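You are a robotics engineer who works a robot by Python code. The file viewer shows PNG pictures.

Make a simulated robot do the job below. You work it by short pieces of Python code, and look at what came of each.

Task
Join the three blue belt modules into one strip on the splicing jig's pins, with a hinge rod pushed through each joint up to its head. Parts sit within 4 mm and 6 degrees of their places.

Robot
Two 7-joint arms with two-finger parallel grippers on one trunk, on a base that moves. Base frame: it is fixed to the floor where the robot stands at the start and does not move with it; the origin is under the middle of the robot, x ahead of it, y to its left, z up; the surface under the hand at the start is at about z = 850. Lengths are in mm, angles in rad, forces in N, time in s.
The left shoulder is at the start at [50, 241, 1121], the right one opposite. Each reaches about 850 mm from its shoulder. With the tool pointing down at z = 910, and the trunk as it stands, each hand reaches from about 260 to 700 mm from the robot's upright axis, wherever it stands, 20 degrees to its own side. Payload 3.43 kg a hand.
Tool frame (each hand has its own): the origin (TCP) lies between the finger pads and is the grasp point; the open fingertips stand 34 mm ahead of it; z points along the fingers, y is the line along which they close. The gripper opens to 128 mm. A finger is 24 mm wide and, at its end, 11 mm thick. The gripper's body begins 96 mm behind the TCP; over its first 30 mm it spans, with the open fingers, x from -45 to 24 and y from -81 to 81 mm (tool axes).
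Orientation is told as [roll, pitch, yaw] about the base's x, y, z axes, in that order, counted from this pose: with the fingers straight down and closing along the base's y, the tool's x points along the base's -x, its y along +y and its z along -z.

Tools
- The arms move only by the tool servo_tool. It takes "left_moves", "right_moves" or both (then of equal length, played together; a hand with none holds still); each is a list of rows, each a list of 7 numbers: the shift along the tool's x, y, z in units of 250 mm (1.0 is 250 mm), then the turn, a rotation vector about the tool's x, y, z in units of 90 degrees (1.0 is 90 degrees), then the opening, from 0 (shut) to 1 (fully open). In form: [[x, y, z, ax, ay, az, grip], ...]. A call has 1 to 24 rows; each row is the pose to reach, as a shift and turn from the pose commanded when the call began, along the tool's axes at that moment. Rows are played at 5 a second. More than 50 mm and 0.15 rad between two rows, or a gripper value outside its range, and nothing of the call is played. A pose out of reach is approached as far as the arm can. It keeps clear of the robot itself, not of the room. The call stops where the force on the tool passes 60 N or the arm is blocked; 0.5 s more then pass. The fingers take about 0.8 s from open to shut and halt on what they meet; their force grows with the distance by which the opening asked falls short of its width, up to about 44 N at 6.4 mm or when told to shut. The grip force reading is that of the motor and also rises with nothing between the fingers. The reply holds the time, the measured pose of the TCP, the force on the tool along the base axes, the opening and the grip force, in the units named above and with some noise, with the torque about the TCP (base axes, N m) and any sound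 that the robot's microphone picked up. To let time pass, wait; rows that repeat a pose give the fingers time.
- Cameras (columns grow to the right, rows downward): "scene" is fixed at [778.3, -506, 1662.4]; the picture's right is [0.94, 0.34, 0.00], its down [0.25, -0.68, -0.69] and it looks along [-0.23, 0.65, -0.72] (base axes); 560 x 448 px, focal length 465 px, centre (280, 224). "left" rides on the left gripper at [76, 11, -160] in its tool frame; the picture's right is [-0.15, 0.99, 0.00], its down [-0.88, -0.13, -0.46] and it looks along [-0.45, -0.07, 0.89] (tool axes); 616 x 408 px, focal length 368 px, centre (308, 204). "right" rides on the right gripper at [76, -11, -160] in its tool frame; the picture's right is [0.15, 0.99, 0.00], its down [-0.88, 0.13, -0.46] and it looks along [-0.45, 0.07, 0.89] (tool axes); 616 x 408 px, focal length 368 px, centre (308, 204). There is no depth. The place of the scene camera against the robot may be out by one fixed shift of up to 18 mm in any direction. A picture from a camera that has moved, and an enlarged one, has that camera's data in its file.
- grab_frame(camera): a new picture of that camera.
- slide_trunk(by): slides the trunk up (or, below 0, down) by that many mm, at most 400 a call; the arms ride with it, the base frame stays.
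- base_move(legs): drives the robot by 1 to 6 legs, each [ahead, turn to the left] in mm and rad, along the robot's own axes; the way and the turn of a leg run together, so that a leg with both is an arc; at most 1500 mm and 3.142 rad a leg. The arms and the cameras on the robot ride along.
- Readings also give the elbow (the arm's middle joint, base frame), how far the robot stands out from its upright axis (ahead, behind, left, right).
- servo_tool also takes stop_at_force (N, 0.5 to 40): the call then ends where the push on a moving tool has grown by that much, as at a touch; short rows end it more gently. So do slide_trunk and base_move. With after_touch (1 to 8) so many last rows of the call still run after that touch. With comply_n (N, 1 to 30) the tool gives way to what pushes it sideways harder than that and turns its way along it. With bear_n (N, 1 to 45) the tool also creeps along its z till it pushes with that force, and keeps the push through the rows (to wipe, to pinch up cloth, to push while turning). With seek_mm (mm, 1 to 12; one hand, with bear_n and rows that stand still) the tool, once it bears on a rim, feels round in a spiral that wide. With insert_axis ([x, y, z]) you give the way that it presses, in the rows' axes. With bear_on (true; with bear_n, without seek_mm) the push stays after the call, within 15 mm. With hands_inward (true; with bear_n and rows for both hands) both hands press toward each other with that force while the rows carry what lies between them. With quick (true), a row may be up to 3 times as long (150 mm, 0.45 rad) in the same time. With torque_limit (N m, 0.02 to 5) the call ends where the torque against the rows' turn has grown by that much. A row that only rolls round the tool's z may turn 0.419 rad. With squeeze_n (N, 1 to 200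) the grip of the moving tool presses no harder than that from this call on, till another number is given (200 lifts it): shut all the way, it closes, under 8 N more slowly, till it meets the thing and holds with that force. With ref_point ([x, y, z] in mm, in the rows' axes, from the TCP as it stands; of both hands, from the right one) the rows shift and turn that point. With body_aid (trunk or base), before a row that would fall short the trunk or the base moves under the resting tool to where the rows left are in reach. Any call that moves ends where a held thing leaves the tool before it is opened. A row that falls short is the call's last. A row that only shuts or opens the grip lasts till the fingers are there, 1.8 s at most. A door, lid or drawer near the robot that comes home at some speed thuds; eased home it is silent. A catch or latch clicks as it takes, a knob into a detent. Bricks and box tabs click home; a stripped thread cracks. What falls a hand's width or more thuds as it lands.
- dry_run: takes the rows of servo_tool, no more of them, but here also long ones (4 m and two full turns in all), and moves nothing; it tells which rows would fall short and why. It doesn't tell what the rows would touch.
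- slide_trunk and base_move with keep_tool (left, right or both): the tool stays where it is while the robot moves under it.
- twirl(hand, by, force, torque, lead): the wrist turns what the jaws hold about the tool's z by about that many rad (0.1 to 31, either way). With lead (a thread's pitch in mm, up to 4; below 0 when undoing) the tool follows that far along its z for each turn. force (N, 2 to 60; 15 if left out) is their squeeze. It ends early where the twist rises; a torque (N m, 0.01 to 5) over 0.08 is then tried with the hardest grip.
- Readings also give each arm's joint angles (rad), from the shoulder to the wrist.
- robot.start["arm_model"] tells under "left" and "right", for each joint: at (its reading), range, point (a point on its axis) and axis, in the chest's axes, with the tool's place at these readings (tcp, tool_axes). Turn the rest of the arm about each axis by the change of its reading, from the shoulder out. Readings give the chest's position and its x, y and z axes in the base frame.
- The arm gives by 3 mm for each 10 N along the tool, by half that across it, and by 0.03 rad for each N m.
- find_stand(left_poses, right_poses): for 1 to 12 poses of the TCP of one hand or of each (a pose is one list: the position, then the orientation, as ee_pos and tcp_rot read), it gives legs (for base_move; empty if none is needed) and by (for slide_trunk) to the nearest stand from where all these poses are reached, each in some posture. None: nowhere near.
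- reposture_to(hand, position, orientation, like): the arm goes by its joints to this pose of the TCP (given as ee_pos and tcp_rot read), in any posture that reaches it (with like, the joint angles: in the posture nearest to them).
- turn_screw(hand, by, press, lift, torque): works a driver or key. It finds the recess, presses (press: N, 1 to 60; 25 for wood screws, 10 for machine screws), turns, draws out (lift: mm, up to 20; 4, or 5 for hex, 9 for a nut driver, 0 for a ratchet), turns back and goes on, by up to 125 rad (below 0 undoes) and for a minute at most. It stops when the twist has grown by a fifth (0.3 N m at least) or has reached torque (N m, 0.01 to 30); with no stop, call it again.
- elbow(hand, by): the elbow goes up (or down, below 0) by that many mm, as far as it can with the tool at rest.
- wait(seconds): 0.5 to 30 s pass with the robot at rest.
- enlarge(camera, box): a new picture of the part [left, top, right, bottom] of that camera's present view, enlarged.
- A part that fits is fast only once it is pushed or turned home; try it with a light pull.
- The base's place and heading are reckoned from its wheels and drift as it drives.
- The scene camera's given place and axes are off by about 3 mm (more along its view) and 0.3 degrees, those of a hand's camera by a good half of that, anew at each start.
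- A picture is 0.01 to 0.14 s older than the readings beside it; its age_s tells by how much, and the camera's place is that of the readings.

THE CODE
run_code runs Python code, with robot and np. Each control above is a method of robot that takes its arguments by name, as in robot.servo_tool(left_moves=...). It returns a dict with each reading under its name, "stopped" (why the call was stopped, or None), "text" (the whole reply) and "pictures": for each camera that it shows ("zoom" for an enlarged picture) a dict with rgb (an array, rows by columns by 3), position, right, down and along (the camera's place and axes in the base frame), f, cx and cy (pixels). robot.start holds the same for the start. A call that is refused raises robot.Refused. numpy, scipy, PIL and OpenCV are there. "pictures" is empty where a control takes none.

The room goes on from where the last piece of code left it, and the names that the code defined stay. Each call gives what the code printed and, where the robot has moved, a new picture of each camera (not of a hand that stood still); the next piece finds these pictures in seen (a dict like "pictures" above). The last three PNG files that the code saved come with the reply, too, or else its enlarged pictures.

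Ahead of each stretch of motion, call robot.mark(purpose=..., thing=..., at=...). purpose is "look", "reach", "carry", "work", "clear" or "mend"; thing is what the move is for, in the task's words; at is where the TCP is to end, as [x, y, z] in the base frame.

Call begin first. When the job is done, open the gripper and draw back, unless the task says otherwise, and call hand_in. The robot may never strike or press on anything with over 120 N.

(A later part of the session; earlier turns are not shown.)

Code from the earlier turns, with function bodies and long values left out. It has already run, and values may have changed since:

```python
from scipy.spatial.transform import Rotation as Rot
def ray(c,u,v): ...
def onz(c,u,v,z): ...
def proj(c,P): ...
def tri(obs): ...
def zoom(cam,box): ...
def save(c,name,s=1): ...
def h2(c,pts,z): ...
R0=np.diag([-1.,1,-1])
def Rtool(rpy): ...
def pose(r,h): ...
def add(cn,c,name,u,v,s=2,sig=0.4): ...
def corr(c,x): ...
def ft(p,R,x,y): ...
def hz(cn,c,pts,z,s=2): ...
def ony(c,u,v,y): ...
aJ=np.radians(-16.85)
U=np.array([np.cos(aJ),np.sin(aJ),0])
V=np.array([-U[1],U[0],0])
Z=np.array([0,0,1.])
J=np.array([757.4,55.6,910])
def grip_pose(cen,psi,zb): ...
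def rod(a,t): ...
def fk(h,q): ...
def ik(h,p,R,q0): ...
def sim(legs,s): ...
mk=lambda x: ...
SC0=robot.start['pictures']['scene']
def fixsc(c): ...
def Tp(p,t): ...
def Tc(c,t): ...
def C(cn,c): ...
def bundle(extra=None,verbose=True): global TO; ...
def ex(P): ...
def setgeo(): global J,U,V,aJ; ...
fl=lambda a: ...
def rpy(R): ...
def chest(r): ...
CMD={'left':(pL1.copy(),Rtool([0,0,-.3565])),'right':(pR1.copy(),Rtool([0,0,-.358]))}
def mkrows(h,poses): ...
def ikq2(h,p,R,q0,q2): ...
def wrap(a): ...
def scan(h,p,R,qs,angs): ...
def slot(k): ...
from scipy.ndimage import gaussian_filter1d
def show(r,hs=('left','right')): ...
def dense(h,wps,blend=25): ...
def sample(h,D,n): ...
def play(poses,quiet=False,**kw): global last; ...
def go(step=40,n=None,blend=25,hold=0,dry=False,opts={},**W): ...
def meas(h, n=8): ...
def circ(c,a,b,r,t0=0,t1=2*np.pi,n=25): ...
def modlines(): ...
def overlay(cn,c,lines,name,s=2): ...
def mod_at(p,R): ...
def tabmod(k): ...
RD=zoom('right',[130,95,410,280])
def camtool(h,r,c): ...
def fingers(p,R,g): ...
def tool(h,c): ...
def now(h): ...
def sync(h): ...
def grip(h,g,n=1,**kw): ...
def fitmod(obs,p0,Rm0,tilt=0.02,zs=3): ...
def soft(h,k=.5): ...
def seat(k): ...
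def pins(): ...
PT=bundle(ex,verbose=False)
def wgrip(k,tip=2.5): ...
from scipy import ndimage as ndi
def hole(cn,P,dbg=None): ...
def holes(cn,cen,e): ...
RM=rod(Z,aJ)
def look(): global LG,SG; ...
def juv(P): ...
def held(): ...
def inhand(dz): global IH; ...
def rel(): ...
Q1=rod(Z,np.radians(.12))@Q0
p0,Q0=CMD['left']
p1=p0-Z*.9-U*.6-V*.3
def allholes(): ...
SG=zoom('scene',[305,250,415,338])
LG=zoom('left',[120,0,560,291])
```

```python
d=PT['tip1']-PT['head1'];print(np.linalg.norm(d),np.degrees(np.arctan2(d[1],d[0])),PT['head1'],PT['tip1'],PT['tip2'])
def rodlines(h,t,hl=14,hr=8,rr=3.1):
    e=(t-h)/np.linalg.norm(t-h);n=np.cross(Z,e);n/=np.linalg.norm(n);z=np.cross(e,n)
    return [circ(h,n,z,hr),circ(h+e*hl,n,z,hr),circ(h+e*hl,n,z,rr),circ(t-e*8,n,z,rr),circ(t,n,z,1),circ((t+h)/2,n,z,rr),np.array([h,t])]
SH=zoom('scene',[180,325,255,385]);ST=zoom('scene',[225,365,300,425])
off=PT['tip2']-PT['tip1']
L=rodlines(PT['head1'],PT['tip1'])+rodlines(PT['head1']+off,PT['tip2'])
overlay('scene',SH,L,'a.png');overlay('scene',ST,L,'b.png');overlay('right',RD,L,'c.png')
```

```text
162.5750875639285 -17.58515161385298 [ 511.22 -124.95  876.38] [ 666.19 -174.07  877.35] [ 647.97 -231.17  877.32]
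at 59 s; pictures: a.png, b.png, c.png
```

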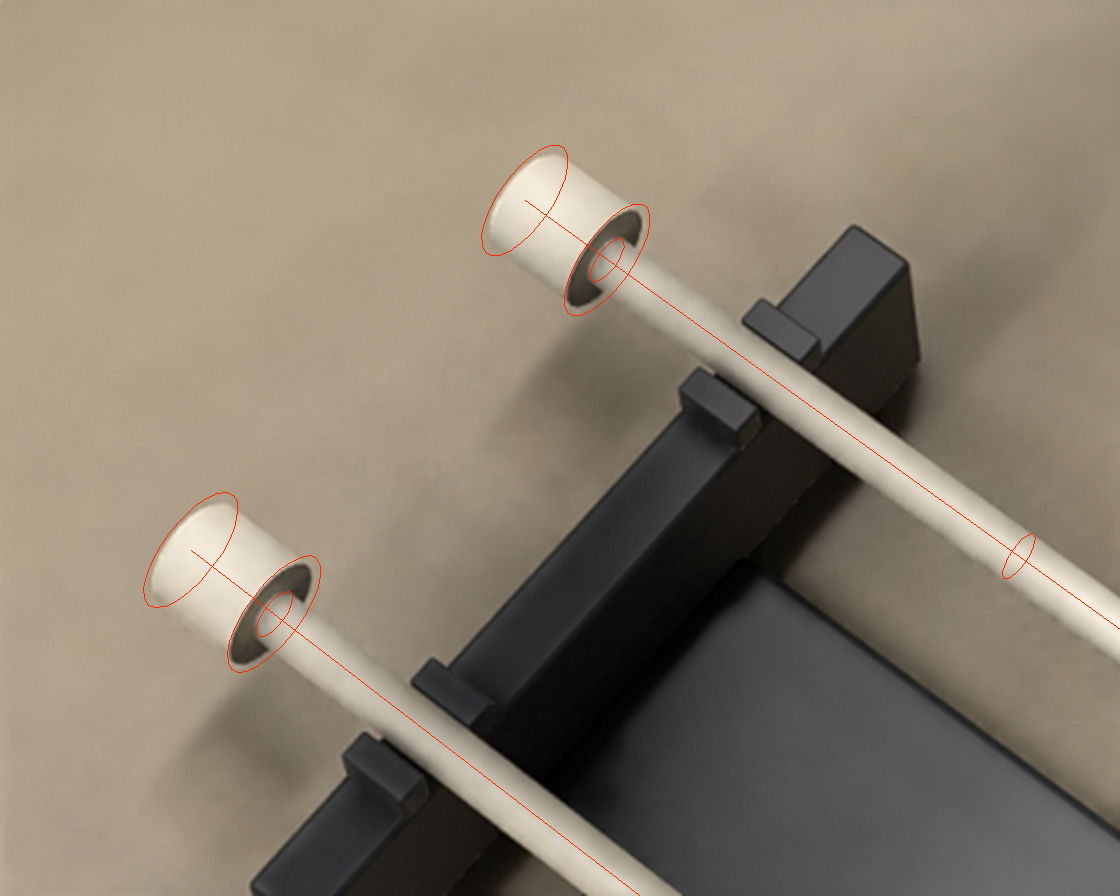

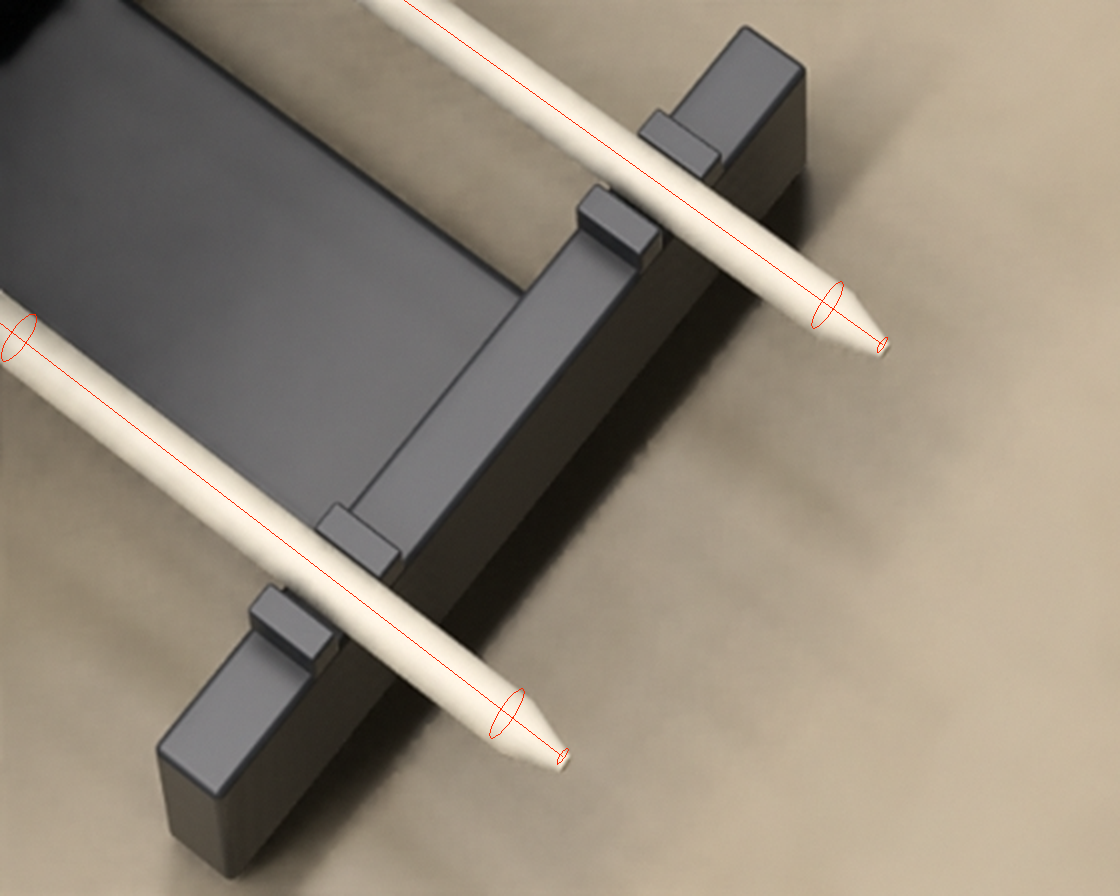

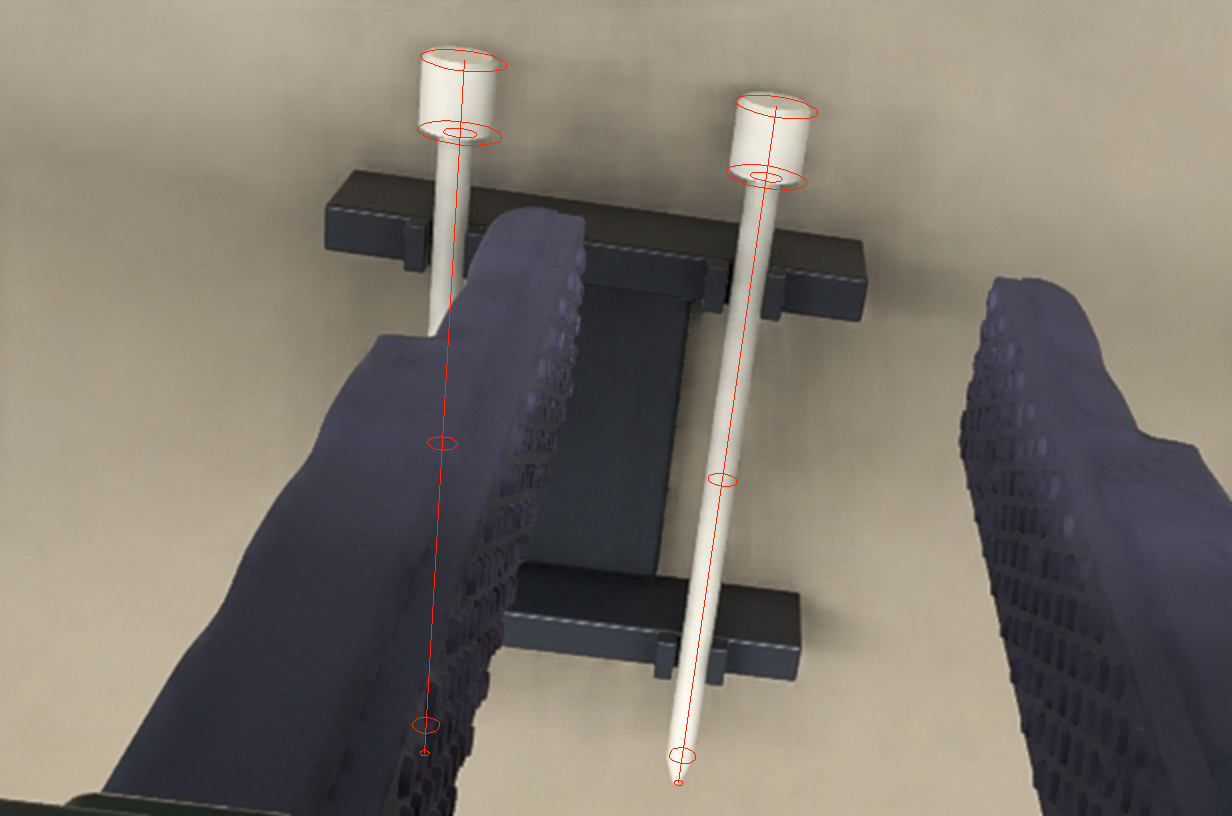

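```python
H1=np.array([511.0,-125.3,876.7]);H2=H1+off*[1,1,0]-V*.3
RJr=Rtool([0,0,aJ])
pl,Ql=CMD['left'];park=J-U*40+V*235+Z*185
g=H1+Z*23
robot.mark(purpose='clear',thing='third blue belt module',at=fl(park))
r=go(left=[(pl+Z*60,Ql,90),(park,Ql,128)],blend=50)
robot.mark(purpose='reach',thing='first hinge rod',at=fl(g))
r=go(right=[(g,RJr,34)],n=7)
HS=allholes()
p,R=now('right');print(p-g,np.degrees(Rot.from_matrix(RM.T@R@R0).as_rotvec()))
L=rodlines(H1,PT['tip1'],hr=7)+fingers(p,R,34)
RG=zoom('right',[170,110,450,295]);overlay('right',RG,L,'a.png')
SH=zoom('scene',[180,300,270,372]);overlay('scene',SH,L,'b.png')
```

```text
t 61.4 stopped None
left [789.1, 285.5, 1093.8] [0.002, 0.0, -0.309] F [0.1, -0.4, -0.2] T [0.0, 0.02, 0.0] gap 126.1 0.0 q [1.684, 0.906, -1.384, 1.602, 1.651, -1.845, 0.764] err [2.03 0.03 0.32]
left joints allow a turn about the tool's z of [3.665, -2.269]
t 63.2 stopped None
right [510.6, -125.9, 899.9] [0.002, 0.0, -0.311] F [0.8, -1.3, -0.3] T [-0.01, 0.0, 0.0] gap 34.1 0.1 q [1.436, 0.848, -1.714, 2.108, -1.773, 1.407, -1.906] err [-0.4 -0.6  0.2]
right joints allow a turn about the tool's z of [4.887, -1.047]
-1 -50 [-49.54 -50.45  16.  ] 4.57 0.1
-1 50 [ 50.52 -50.3   16.  ] 4.55 0.1
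0 -50 [-49.48  -0.48  16.  ] 4.59 0.12
0 50 [50.6  -0.38 16.  ] 4.56 0.11
1 -50 [-49.75  50.03  16.  ] 4.54 0.13
1 50 [50.32 50.23 16.  ] 4.58 0.1
[ 0.97 -0.92 -2.17] [ 0.16 -0.   -0.14]
at 63 s; pictures: scene, right, left, a.png, b.png
```

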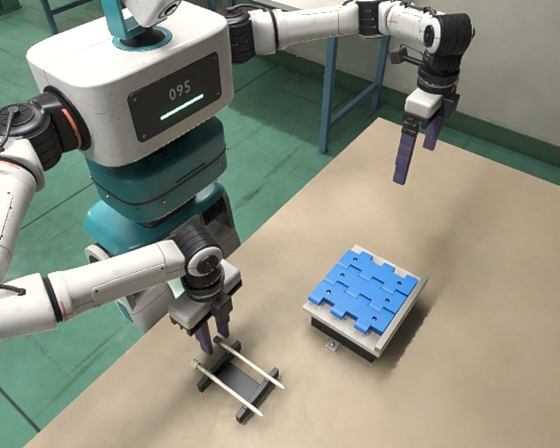

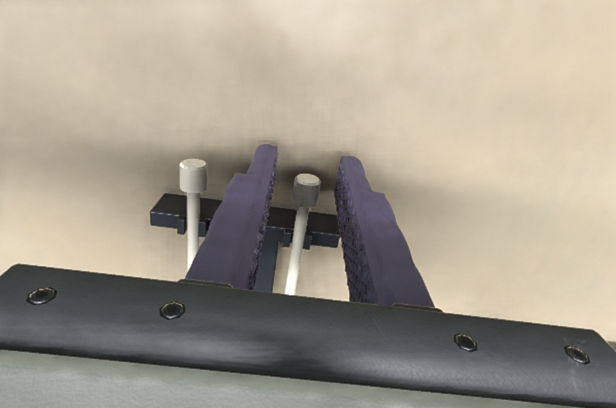

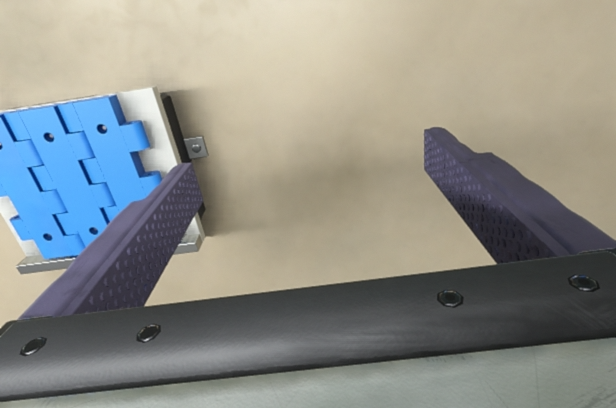

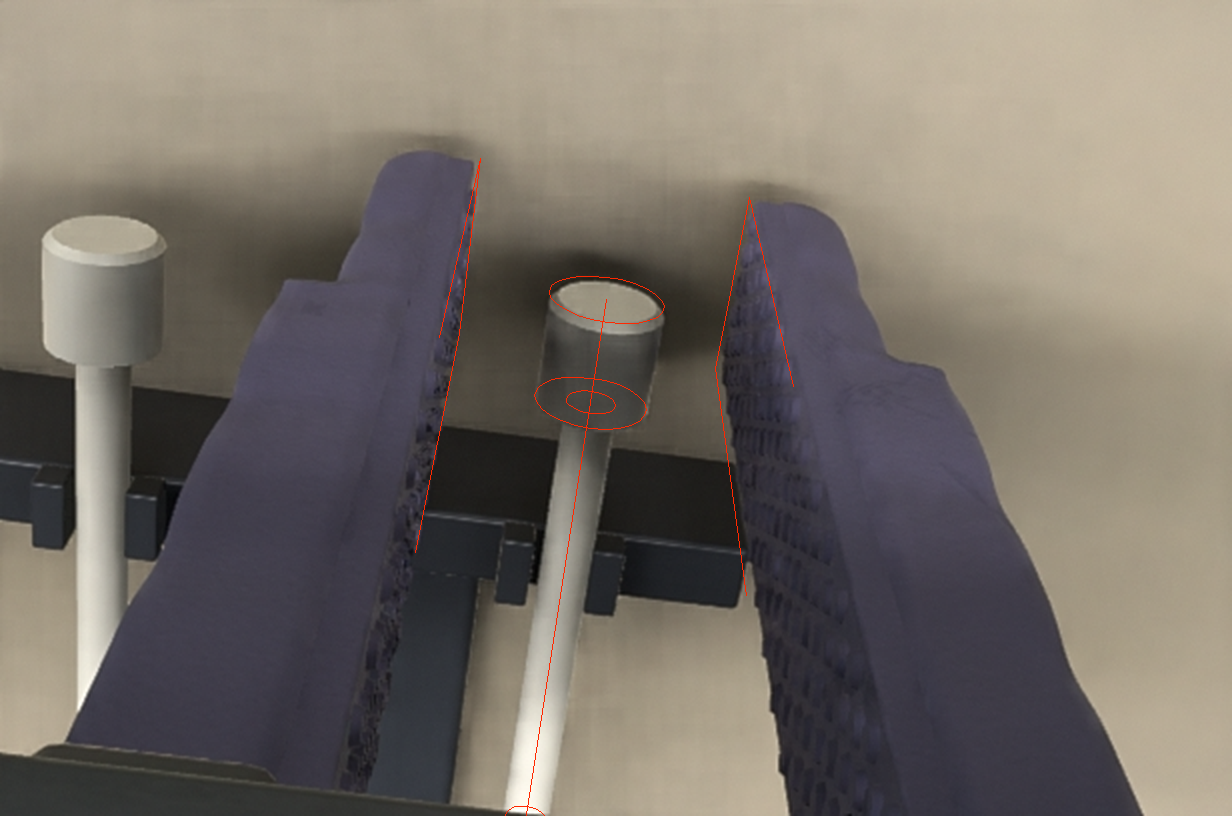

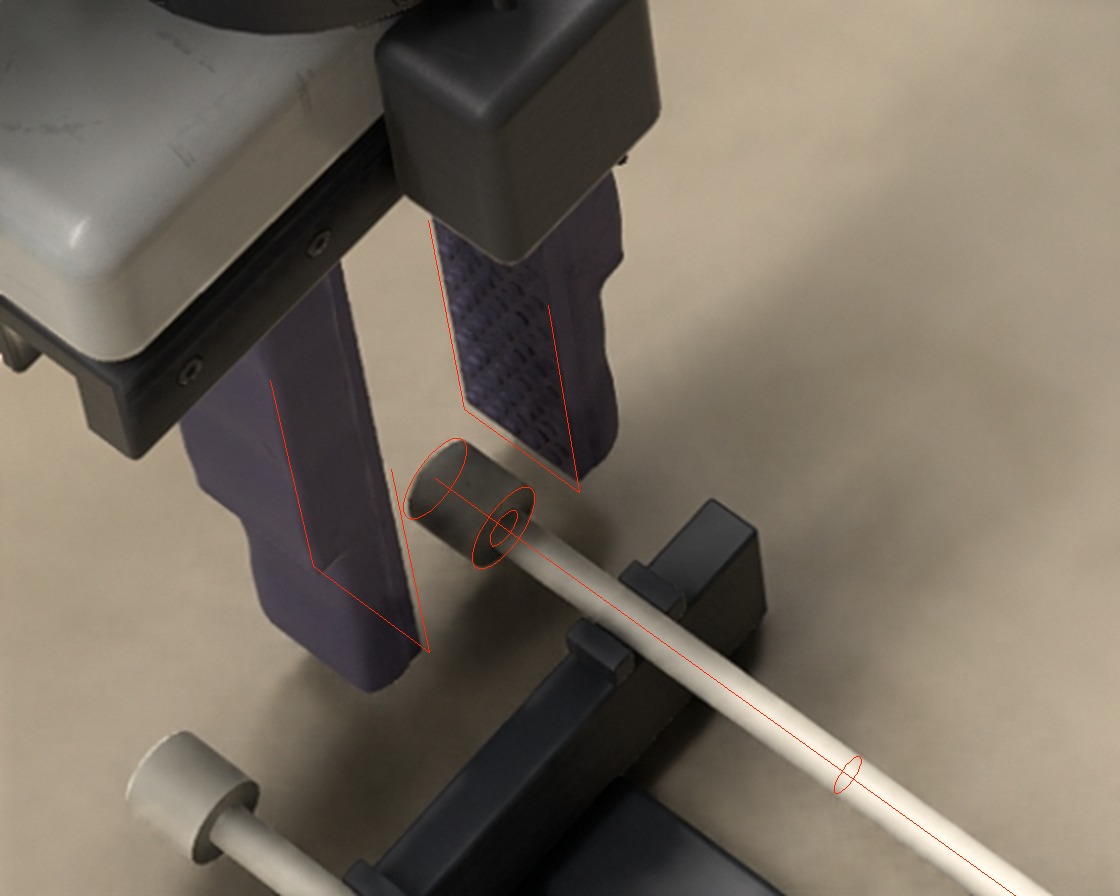

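```python
p0,Q0=CMD['right'];p1=p0+V*.5
r=play({'right':[(p1,Q0,0),(p1,Q0,0)]},squeeze_n=30)
RG0=zoom('right',[170,110,450,295]);ST0=zoom('scene',[195,310,305,398])
assert 12<r['right_finger_gap']<15
robot.mark(purpose='carry',thing='first hinge rod',at=fl(J+V*25-U*245+Z*31))
r=go(right=[(p1+Z*18,Q0,0)],n=3)
RG=zoom('right',[170,110,450,295]);ST=zoom('scene',[195,310,305,398])
save(((RG0['rgb'].astype(int)+RG['rgb'])//2).astype(np.uint8),'a.png',2)
overlay('scene',ST,rodlines(H1+Z*18,H1+U*163.5+Z*18,hr=7),'b.png')
```

```text
t 64.9 stopped None
right [512.0, -125.4, 898.7] [0.0, -0.001, -0.311] F [-0.5, 0.1, -0.2] T [0.02, 0.01, 0.0] gap 12.6 26.4 q [1.436, 0.845, -1.712, 2.108, -1.775, 1.408, -1.902] err [ 0.85 -0.58 -1.  ]
right joints allow a turn about the tool's z of [4.887, -1.047]
t 66.1 stopped None
right [511.4, -123.2, 918.6] [0.0, -0.001, -0.311] F [-0.1, 0.5, -0.4] T [0.01, -0.02, 0.0] gap 12.6 26.5 q [1.468, 0.852, -1.686, 2.126, -1.731, 1.443, -1.901] err [0.25 1.62 0.9 ]
right joints allow a turn about the tool's z of [4.887, -1.047]
at 66 s; pictures: scene, right, a.png, b.png
```

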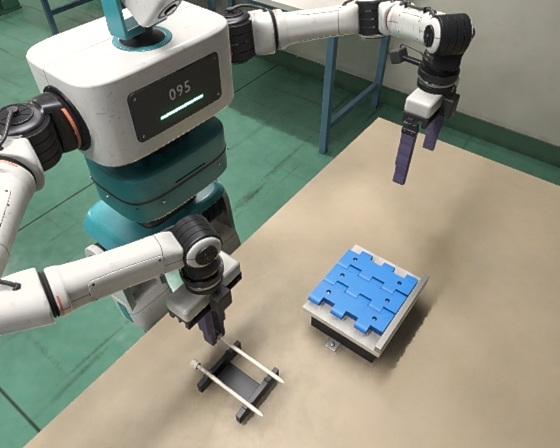

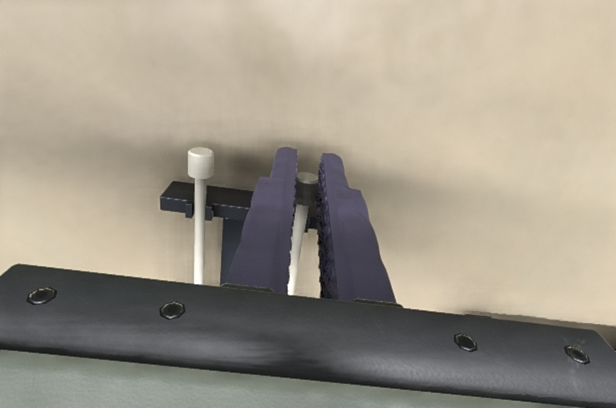

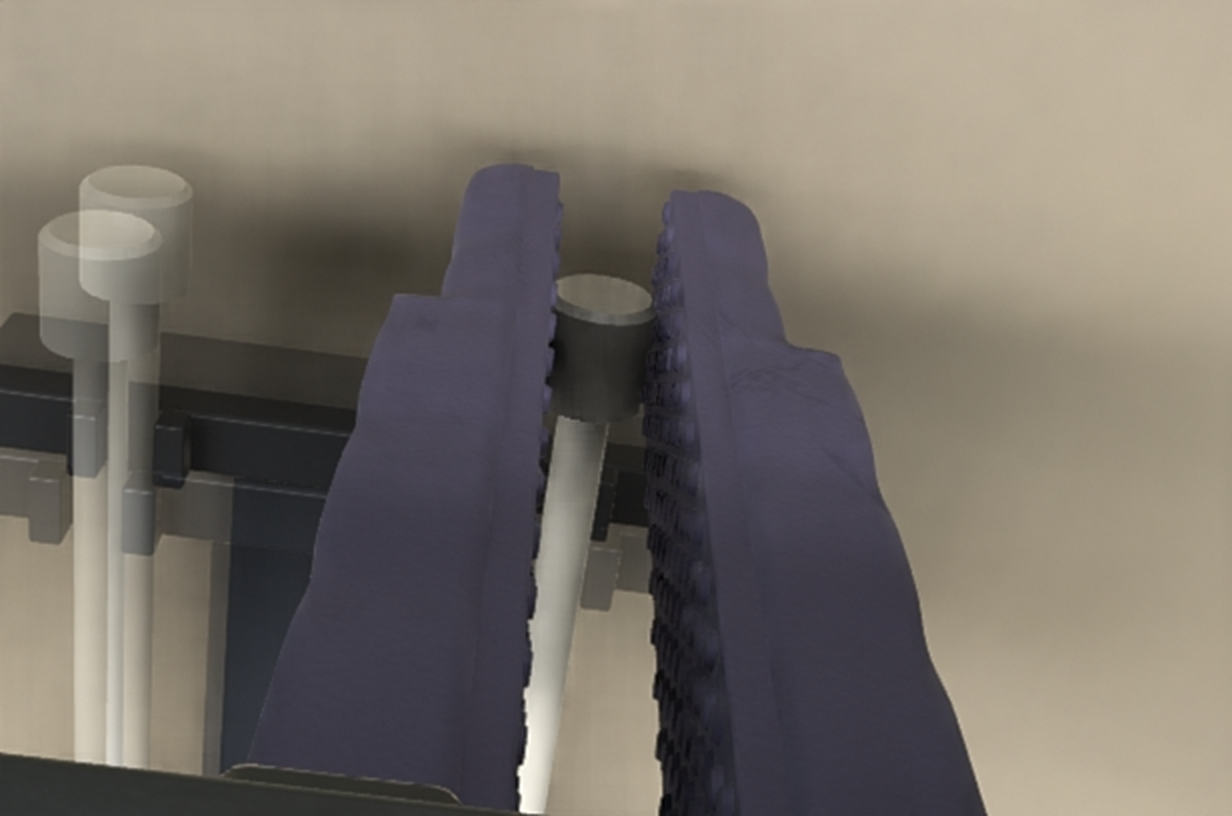

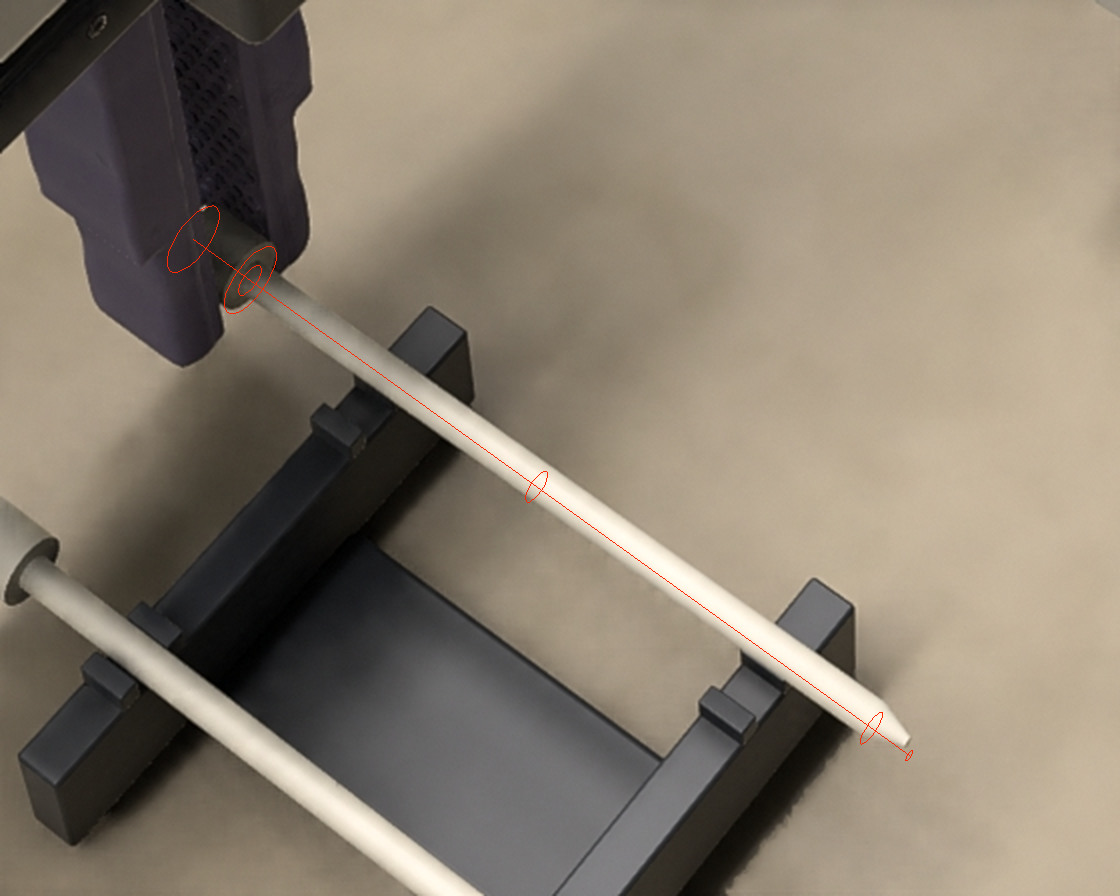

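```python
p0,Q0=CMD['right'];print(juv(p0))
def JP(u,v,z): return J+U*u+V*v+Z*z
r=go(right=[(JP(-254,-150,31),Q0,0),(JP(-254,5,31),Q0,0),(JP(-244,24.3,31),Q0,0)],step=33,blend=30)
def look2(vj,ut=-80):
    global LT,STt,SHd
    P=JP(ut,vj,8)
    b=robot.grab_frame(camera='left')['pictures']['left'];u,v=proj(C('left',b),JP(-75,vj,8));u=max(u,62)
    LT=zoom('left',[int(u-62),int(v-45),int(u+62),int(v+37)])
    u,v=proj(C('scene',SC0),P);STt=zoom('scene',[int(u-45),int(v-36),int(u+45),int(v+36)])
    L=[np.array([JP(-160,vj,8),JP(-75,vj,8)]),circ(JP(-74.8,vj,8),V,Z,3.6)]+[circ(x,U,V,4.6) for x in HS.values()]
    overlay('left',LT,L,'a.png');overlay('scene',STt,L,'b.png')
look2(24.7)
```

```text
[-178.53 -239.64    9.22]
t 68.7 stopped None
right [527.1, 147.1, 939.9] [0.0, 0.0, -0.311] F [1.0, -0.2, 0.3] T [-0.01, 0.0, 0.03] gap 12.6 26.4 q [1.461, -0.021, -1.628, 1.834, -1.691, 1.546, -1.326] err [-1.69  0.56  0.42]
right joints allow a turn about the tool's z of [4.363, -1.571]
at 69 s; pictures: scene, right, a.png, b.png
```

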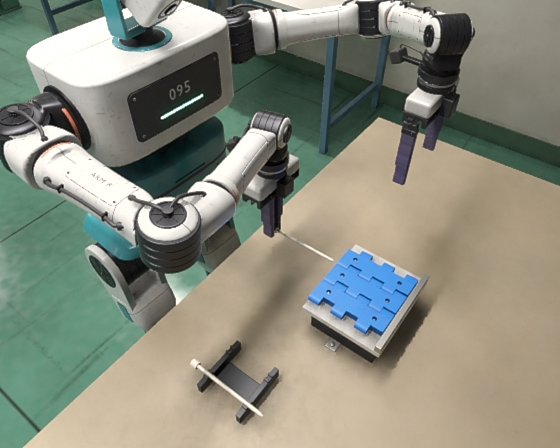

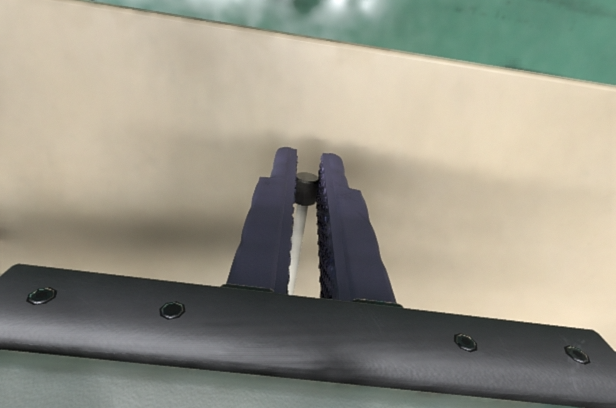

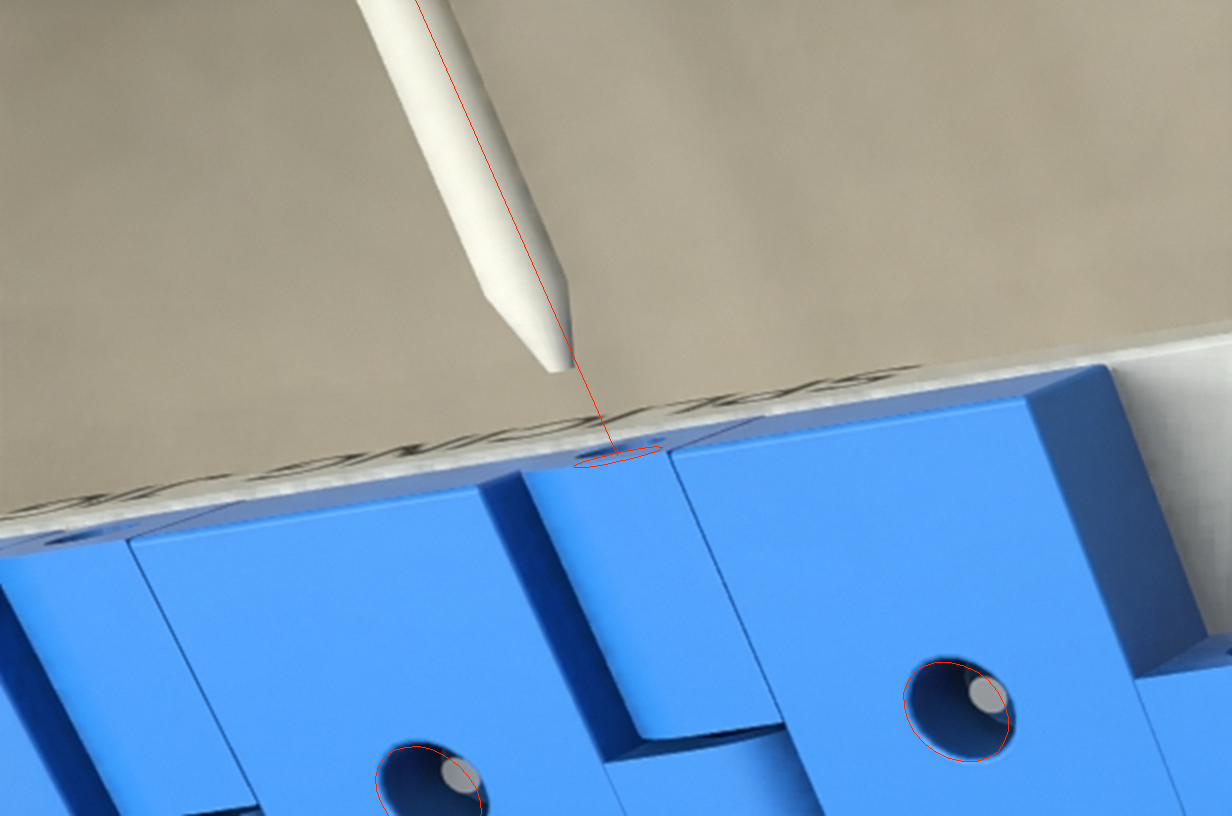

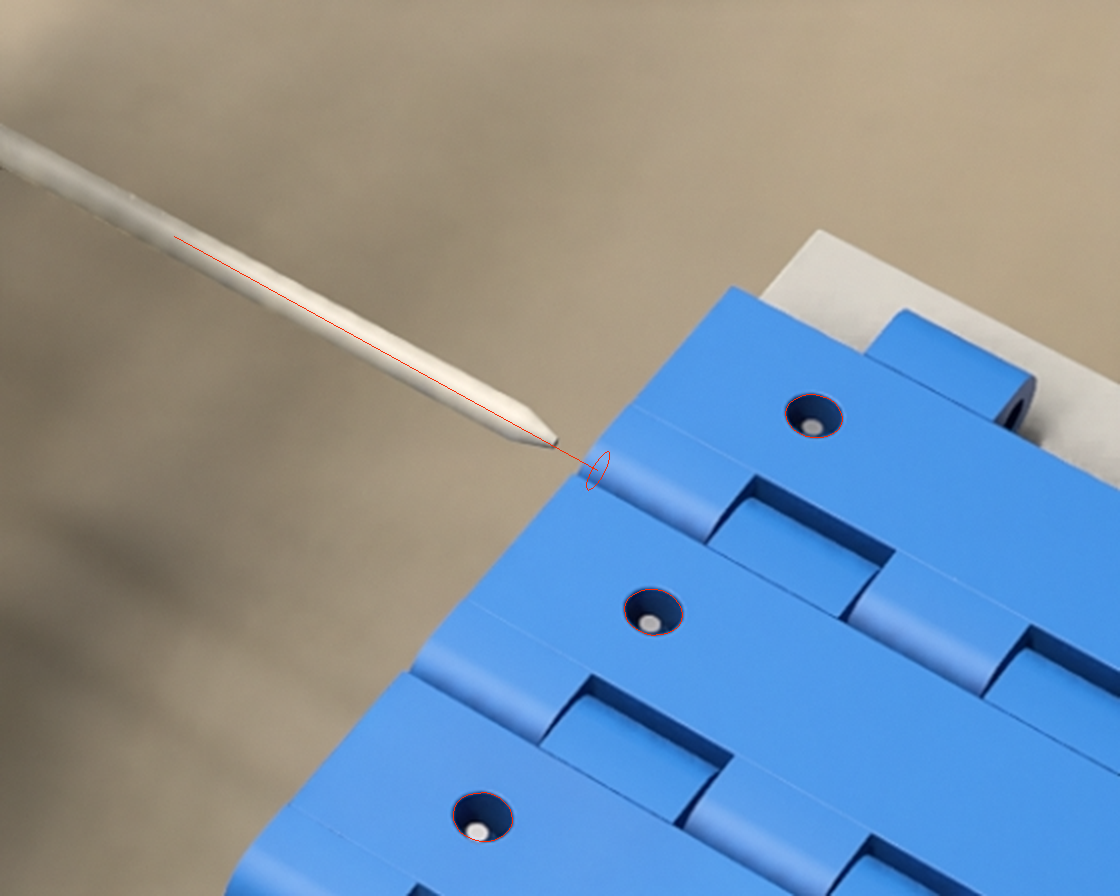

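```python
def rodaxis(vj,us,dv0=0,dz0=0):
    hs={k:hole('scene',JP(-50,50.5*k,16))[0] for k in (0,1)}
    offL=np.mean([hs[k]-hole('left',hs[k])[0] for k in (0,1)],0)
    out=[]
    for u_ in us:
        P=JP(u_,vj+dv0,8+dz0);A=[];b=[];ws=[]
        for cn in ('left','scene'):
            base=robot.grab_frame(camera=cn)['pictures'][cn];x,y=proj(C(cn,base),P);H,W=base['rgb'].shape[:2];w_,h_=W/12,H/12
            if not(3<x<W-3 and 3<y<H-3): continue
            x=np.clip(x,w_,W-w_);y=np.clip(y,h_,H-h_);c=zoom(cn,[int(round(t)) for t in (x-w_,y-h_,x+w_,y+h_)]);cc=C(cn,c)
            if cn=='left': cc['position']=cc['position']+offL
            n=np.cross(U,P-cc['position']);n/=np.linalg.norm(n);n*=np.sign(n@V)
            s=np.arange(-7,7.01,.05);X=P+s[None,:,None]*n+np.linspace(-2.5,2.5,15)[:,None,None]*U
            uv=proj(cc,X.reshape(-1,3))-.5
            I=np.stack([ndi.map_coordinates(c['rgb'][...,j].astype(float),[uv[:,1],uv[:,0]],order=1,mode='nearest').reshape(15,-1).mean(0) for j in range(3)],1)
            f=I[:,2]/I[:,0];gd=gaussian_filter1d(f,3,order=1);e0,e1=s[gd.argmax()],s[gd.argmin()]
            A.append([n@V,n@Z]);b.append((e0+e1)/2);ws.append(round(e1-e0,2))
        x=np.linalg.solve(A,b)+[dv0,dz0] if len(b)==2 else np.array([np.nan]*2)
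        print('u',u_,'dv,dz',x,'raw',np.array(b),'width',ws);out.append([u_,*x])
    return np.array(out)
print(juv(tri([(C('left',LT),557/2,372/2),(C('scene',STt),555/2,442/2)])[0]))
ax=rodaxis(24.7,[-95,-110,-125,-140,-150,-210])
```

```text
[-82.93  24.06  10.14]
u -95 dv,dz [-0.84  2.09] raw [-1.85  0.57] width [np.float64(6.2), np.float64(6.15)]
u -110 dv,dz [-0.84  1.81] raw [-1.7  0.4] width [np.float64(6.1), np.float64(6.2)]
u -125 dv,dz [-0.84  1.68] raw [-1.63  0.32] width [np.float64(5.85), np.float64(6.15)]
u -140 dv,dz [-0.76  1.4 ] raw [-1.4   0.22] width [np.float64(5.9), np.float64(6.05)]
u -150 dv,dz [-0.72  1.18] raw [-1.25  0.12] width [np.float64(5.9), np.float64(6.05)]
u -210 dv,dz [nan nan] raw [-0.8] width [np.float64(5.2)]
at 69 s; pictures: 372_zoom.png, 374_zoom.png, 377_zoom.png
```

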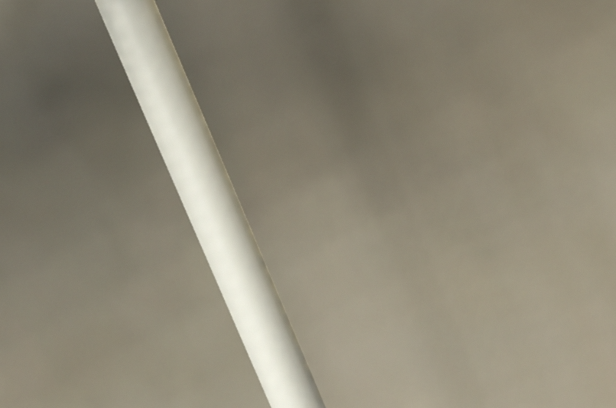

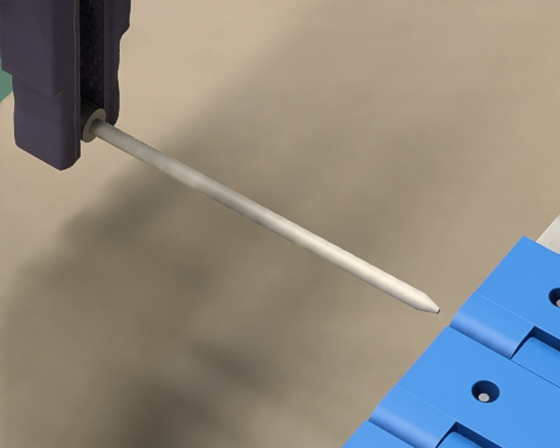

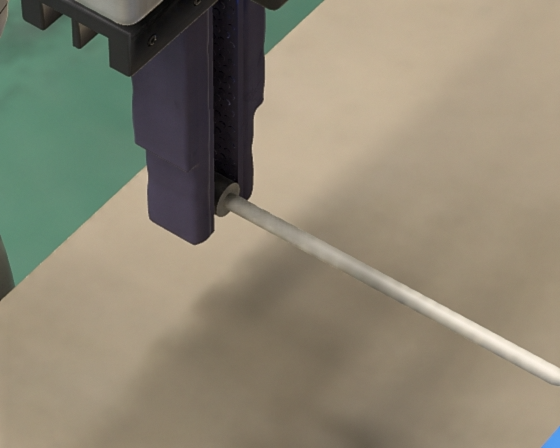

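```python
def adjust(dv,dz,pitch,yaw):
    p0,Q0=CMD['right'];dR=rod(Z,np.radians(yaw))@rod(V,np.radians(pitch));h=p0+Q0[:,2]*23
    return h+dR@(p0-h)+V*dv+Z*dz,dR@Q0
p1,Q1=adjust(.55,.1,.85,.1)
robot.mark(purpose='work',thing='first hinge rod',at=fl(JP(-88,24.7,31)))
r=play({'right':[(p1+U*d,Q1,0) for d in (2,5,8,12,16,20,24,28)]},stop_at_force=6)
ax=rodaxis(24.7,[-85,-110,-130,-150]);look2(24.7)
```

```text
t 70.7 stopped None
right [555.7, 139.6, 938.2] [0.0, 0.017, -0.302] F [-0.2, 0.0, -0.2] T [0.02, -0.03, -0.03] gap 12.6 26.9 q [1.463, -0.012, -1.62, 1.733, -1.669, 1.541, -1.447] err [-0.26  1.13 -1.37]
right joints allow a turn about the tool's z of [4.538, -1.571]
u -85 dv,dz [ 1.4  -0.37] raw [1.37 0.9 ] width [np.float64(6.35), np.float64(6.4)]
u -110 dv,dz [ 1.13 -0.51] raw [1.22 0.6 ] width [np.float64(6.05), np.float64(6.4)]
u -130 dv,dz [ 1.17 -0.36] raw [1.17 0.72] width [np.float64(5.95), np.float64(5.85)]
u -150 dv,dz [ 1.05 -0.58] raw [1.2 0.5] width [np.float64(5.9), np.float64(6.0)]
at 71 s; pictures: scene, right, a.png, b.png
```

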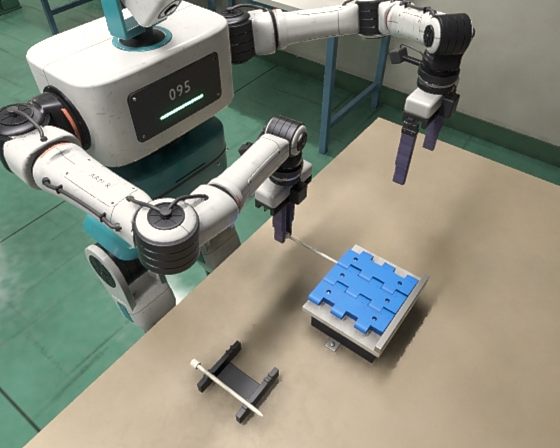

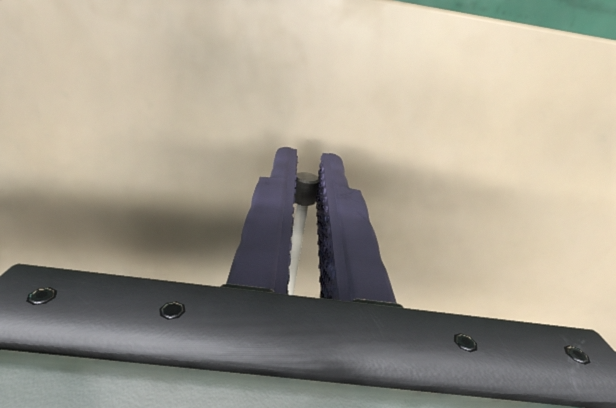

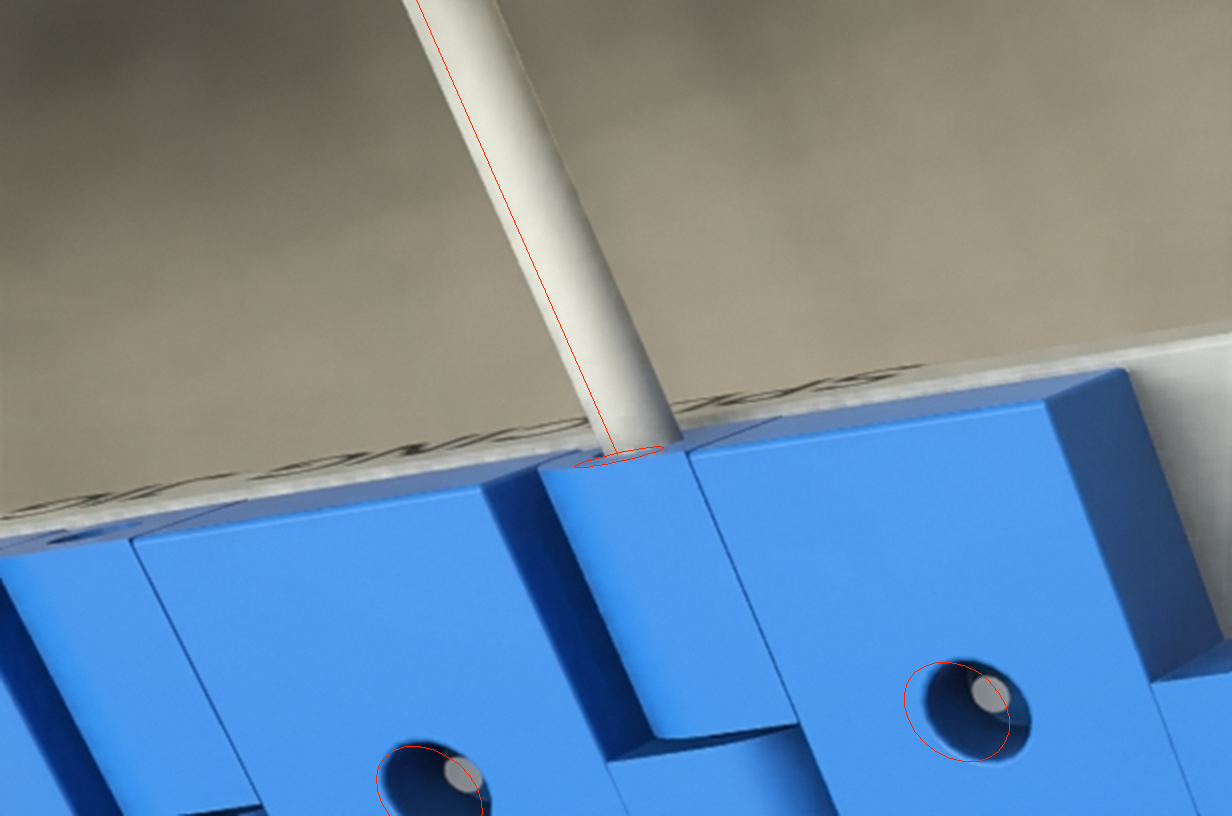

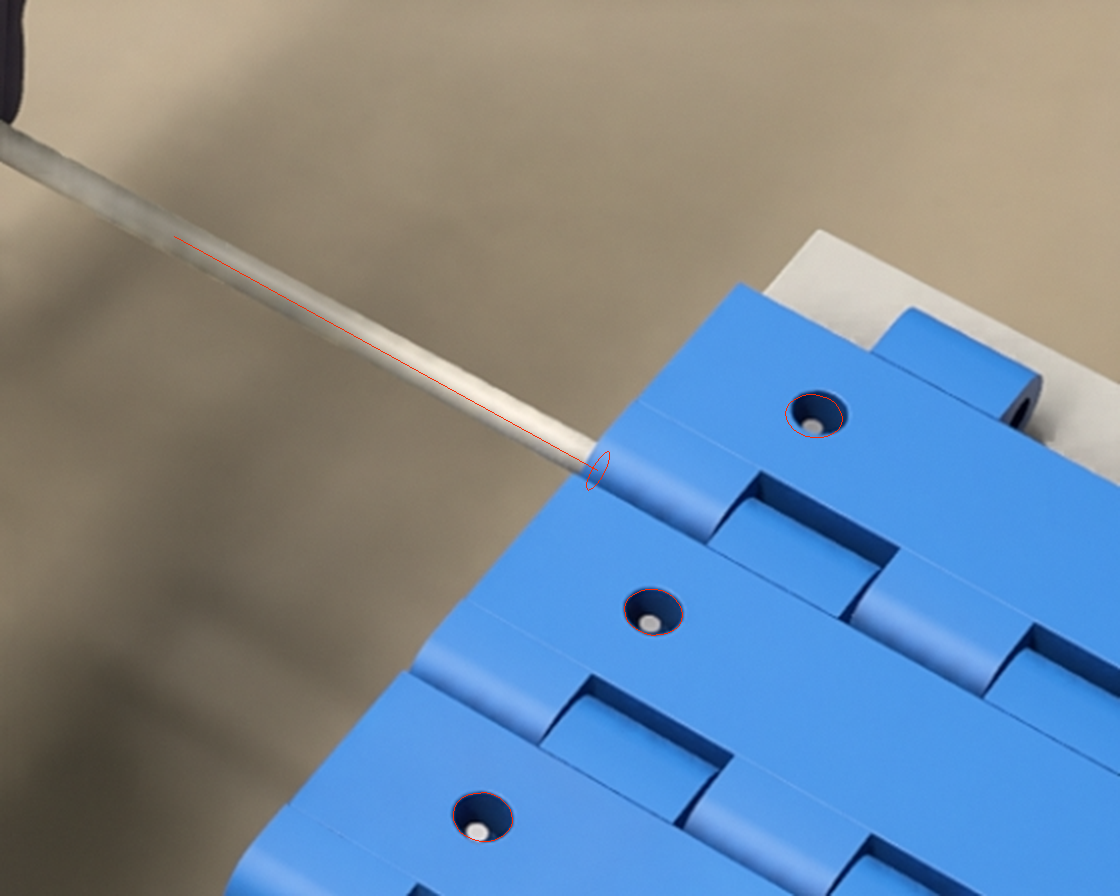

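```python
p1,Q1=adjust(-.35,.15,0,-.12)
r=play({'right':[(p1+U*d,Q1,0) for d in np.linspace(5,115,23)]},stop_at_force=10)
ax=rodaxis(25.3,[-82]);look2(25.3);HS2=allholes()
RG=zoom('right',[170,110,450,295]);save(RG,'c.png',2)
```

```text
t 75.6 stopped None
right [666.5, 104.1, 938.7] [-0.001, 0.017, -0.311] F [0.2, 0.0, 0.6] T [0.01, 0.02, 0.06] gap 12.6 25.8 q [1.478, -0.063, -1.6, 1.292, -1.637, 1.529, -1.833] err [ 1.06  0.83 -1.02]
right joints allow a turn about the tool's z of [4.887, -1.047]
u -82 dv,dz [-1.97 -2.96] raw [-0.03 -3.35] width [np.float64(5.95), np.float64(-0.6)]
-1 -50 [-49.54 -50.51  16.  ] 4.54 0.13
-1 50 [ 50.53 -50.33  16.  ] 4.57 0.1
0 -50 [-49.24  -0.32  16.  ] 4.52 0.15
0 50 [50.72 -0.37 16.  ] 4.59 0.1
1 -50 [-49.35  50.29  16.  ] 4.58 0.13
1 50 [50.77 50.61 16.  ] 4.59 0.11
at 76 s; pictures: scene, right, a.png, b.png, c.png
```

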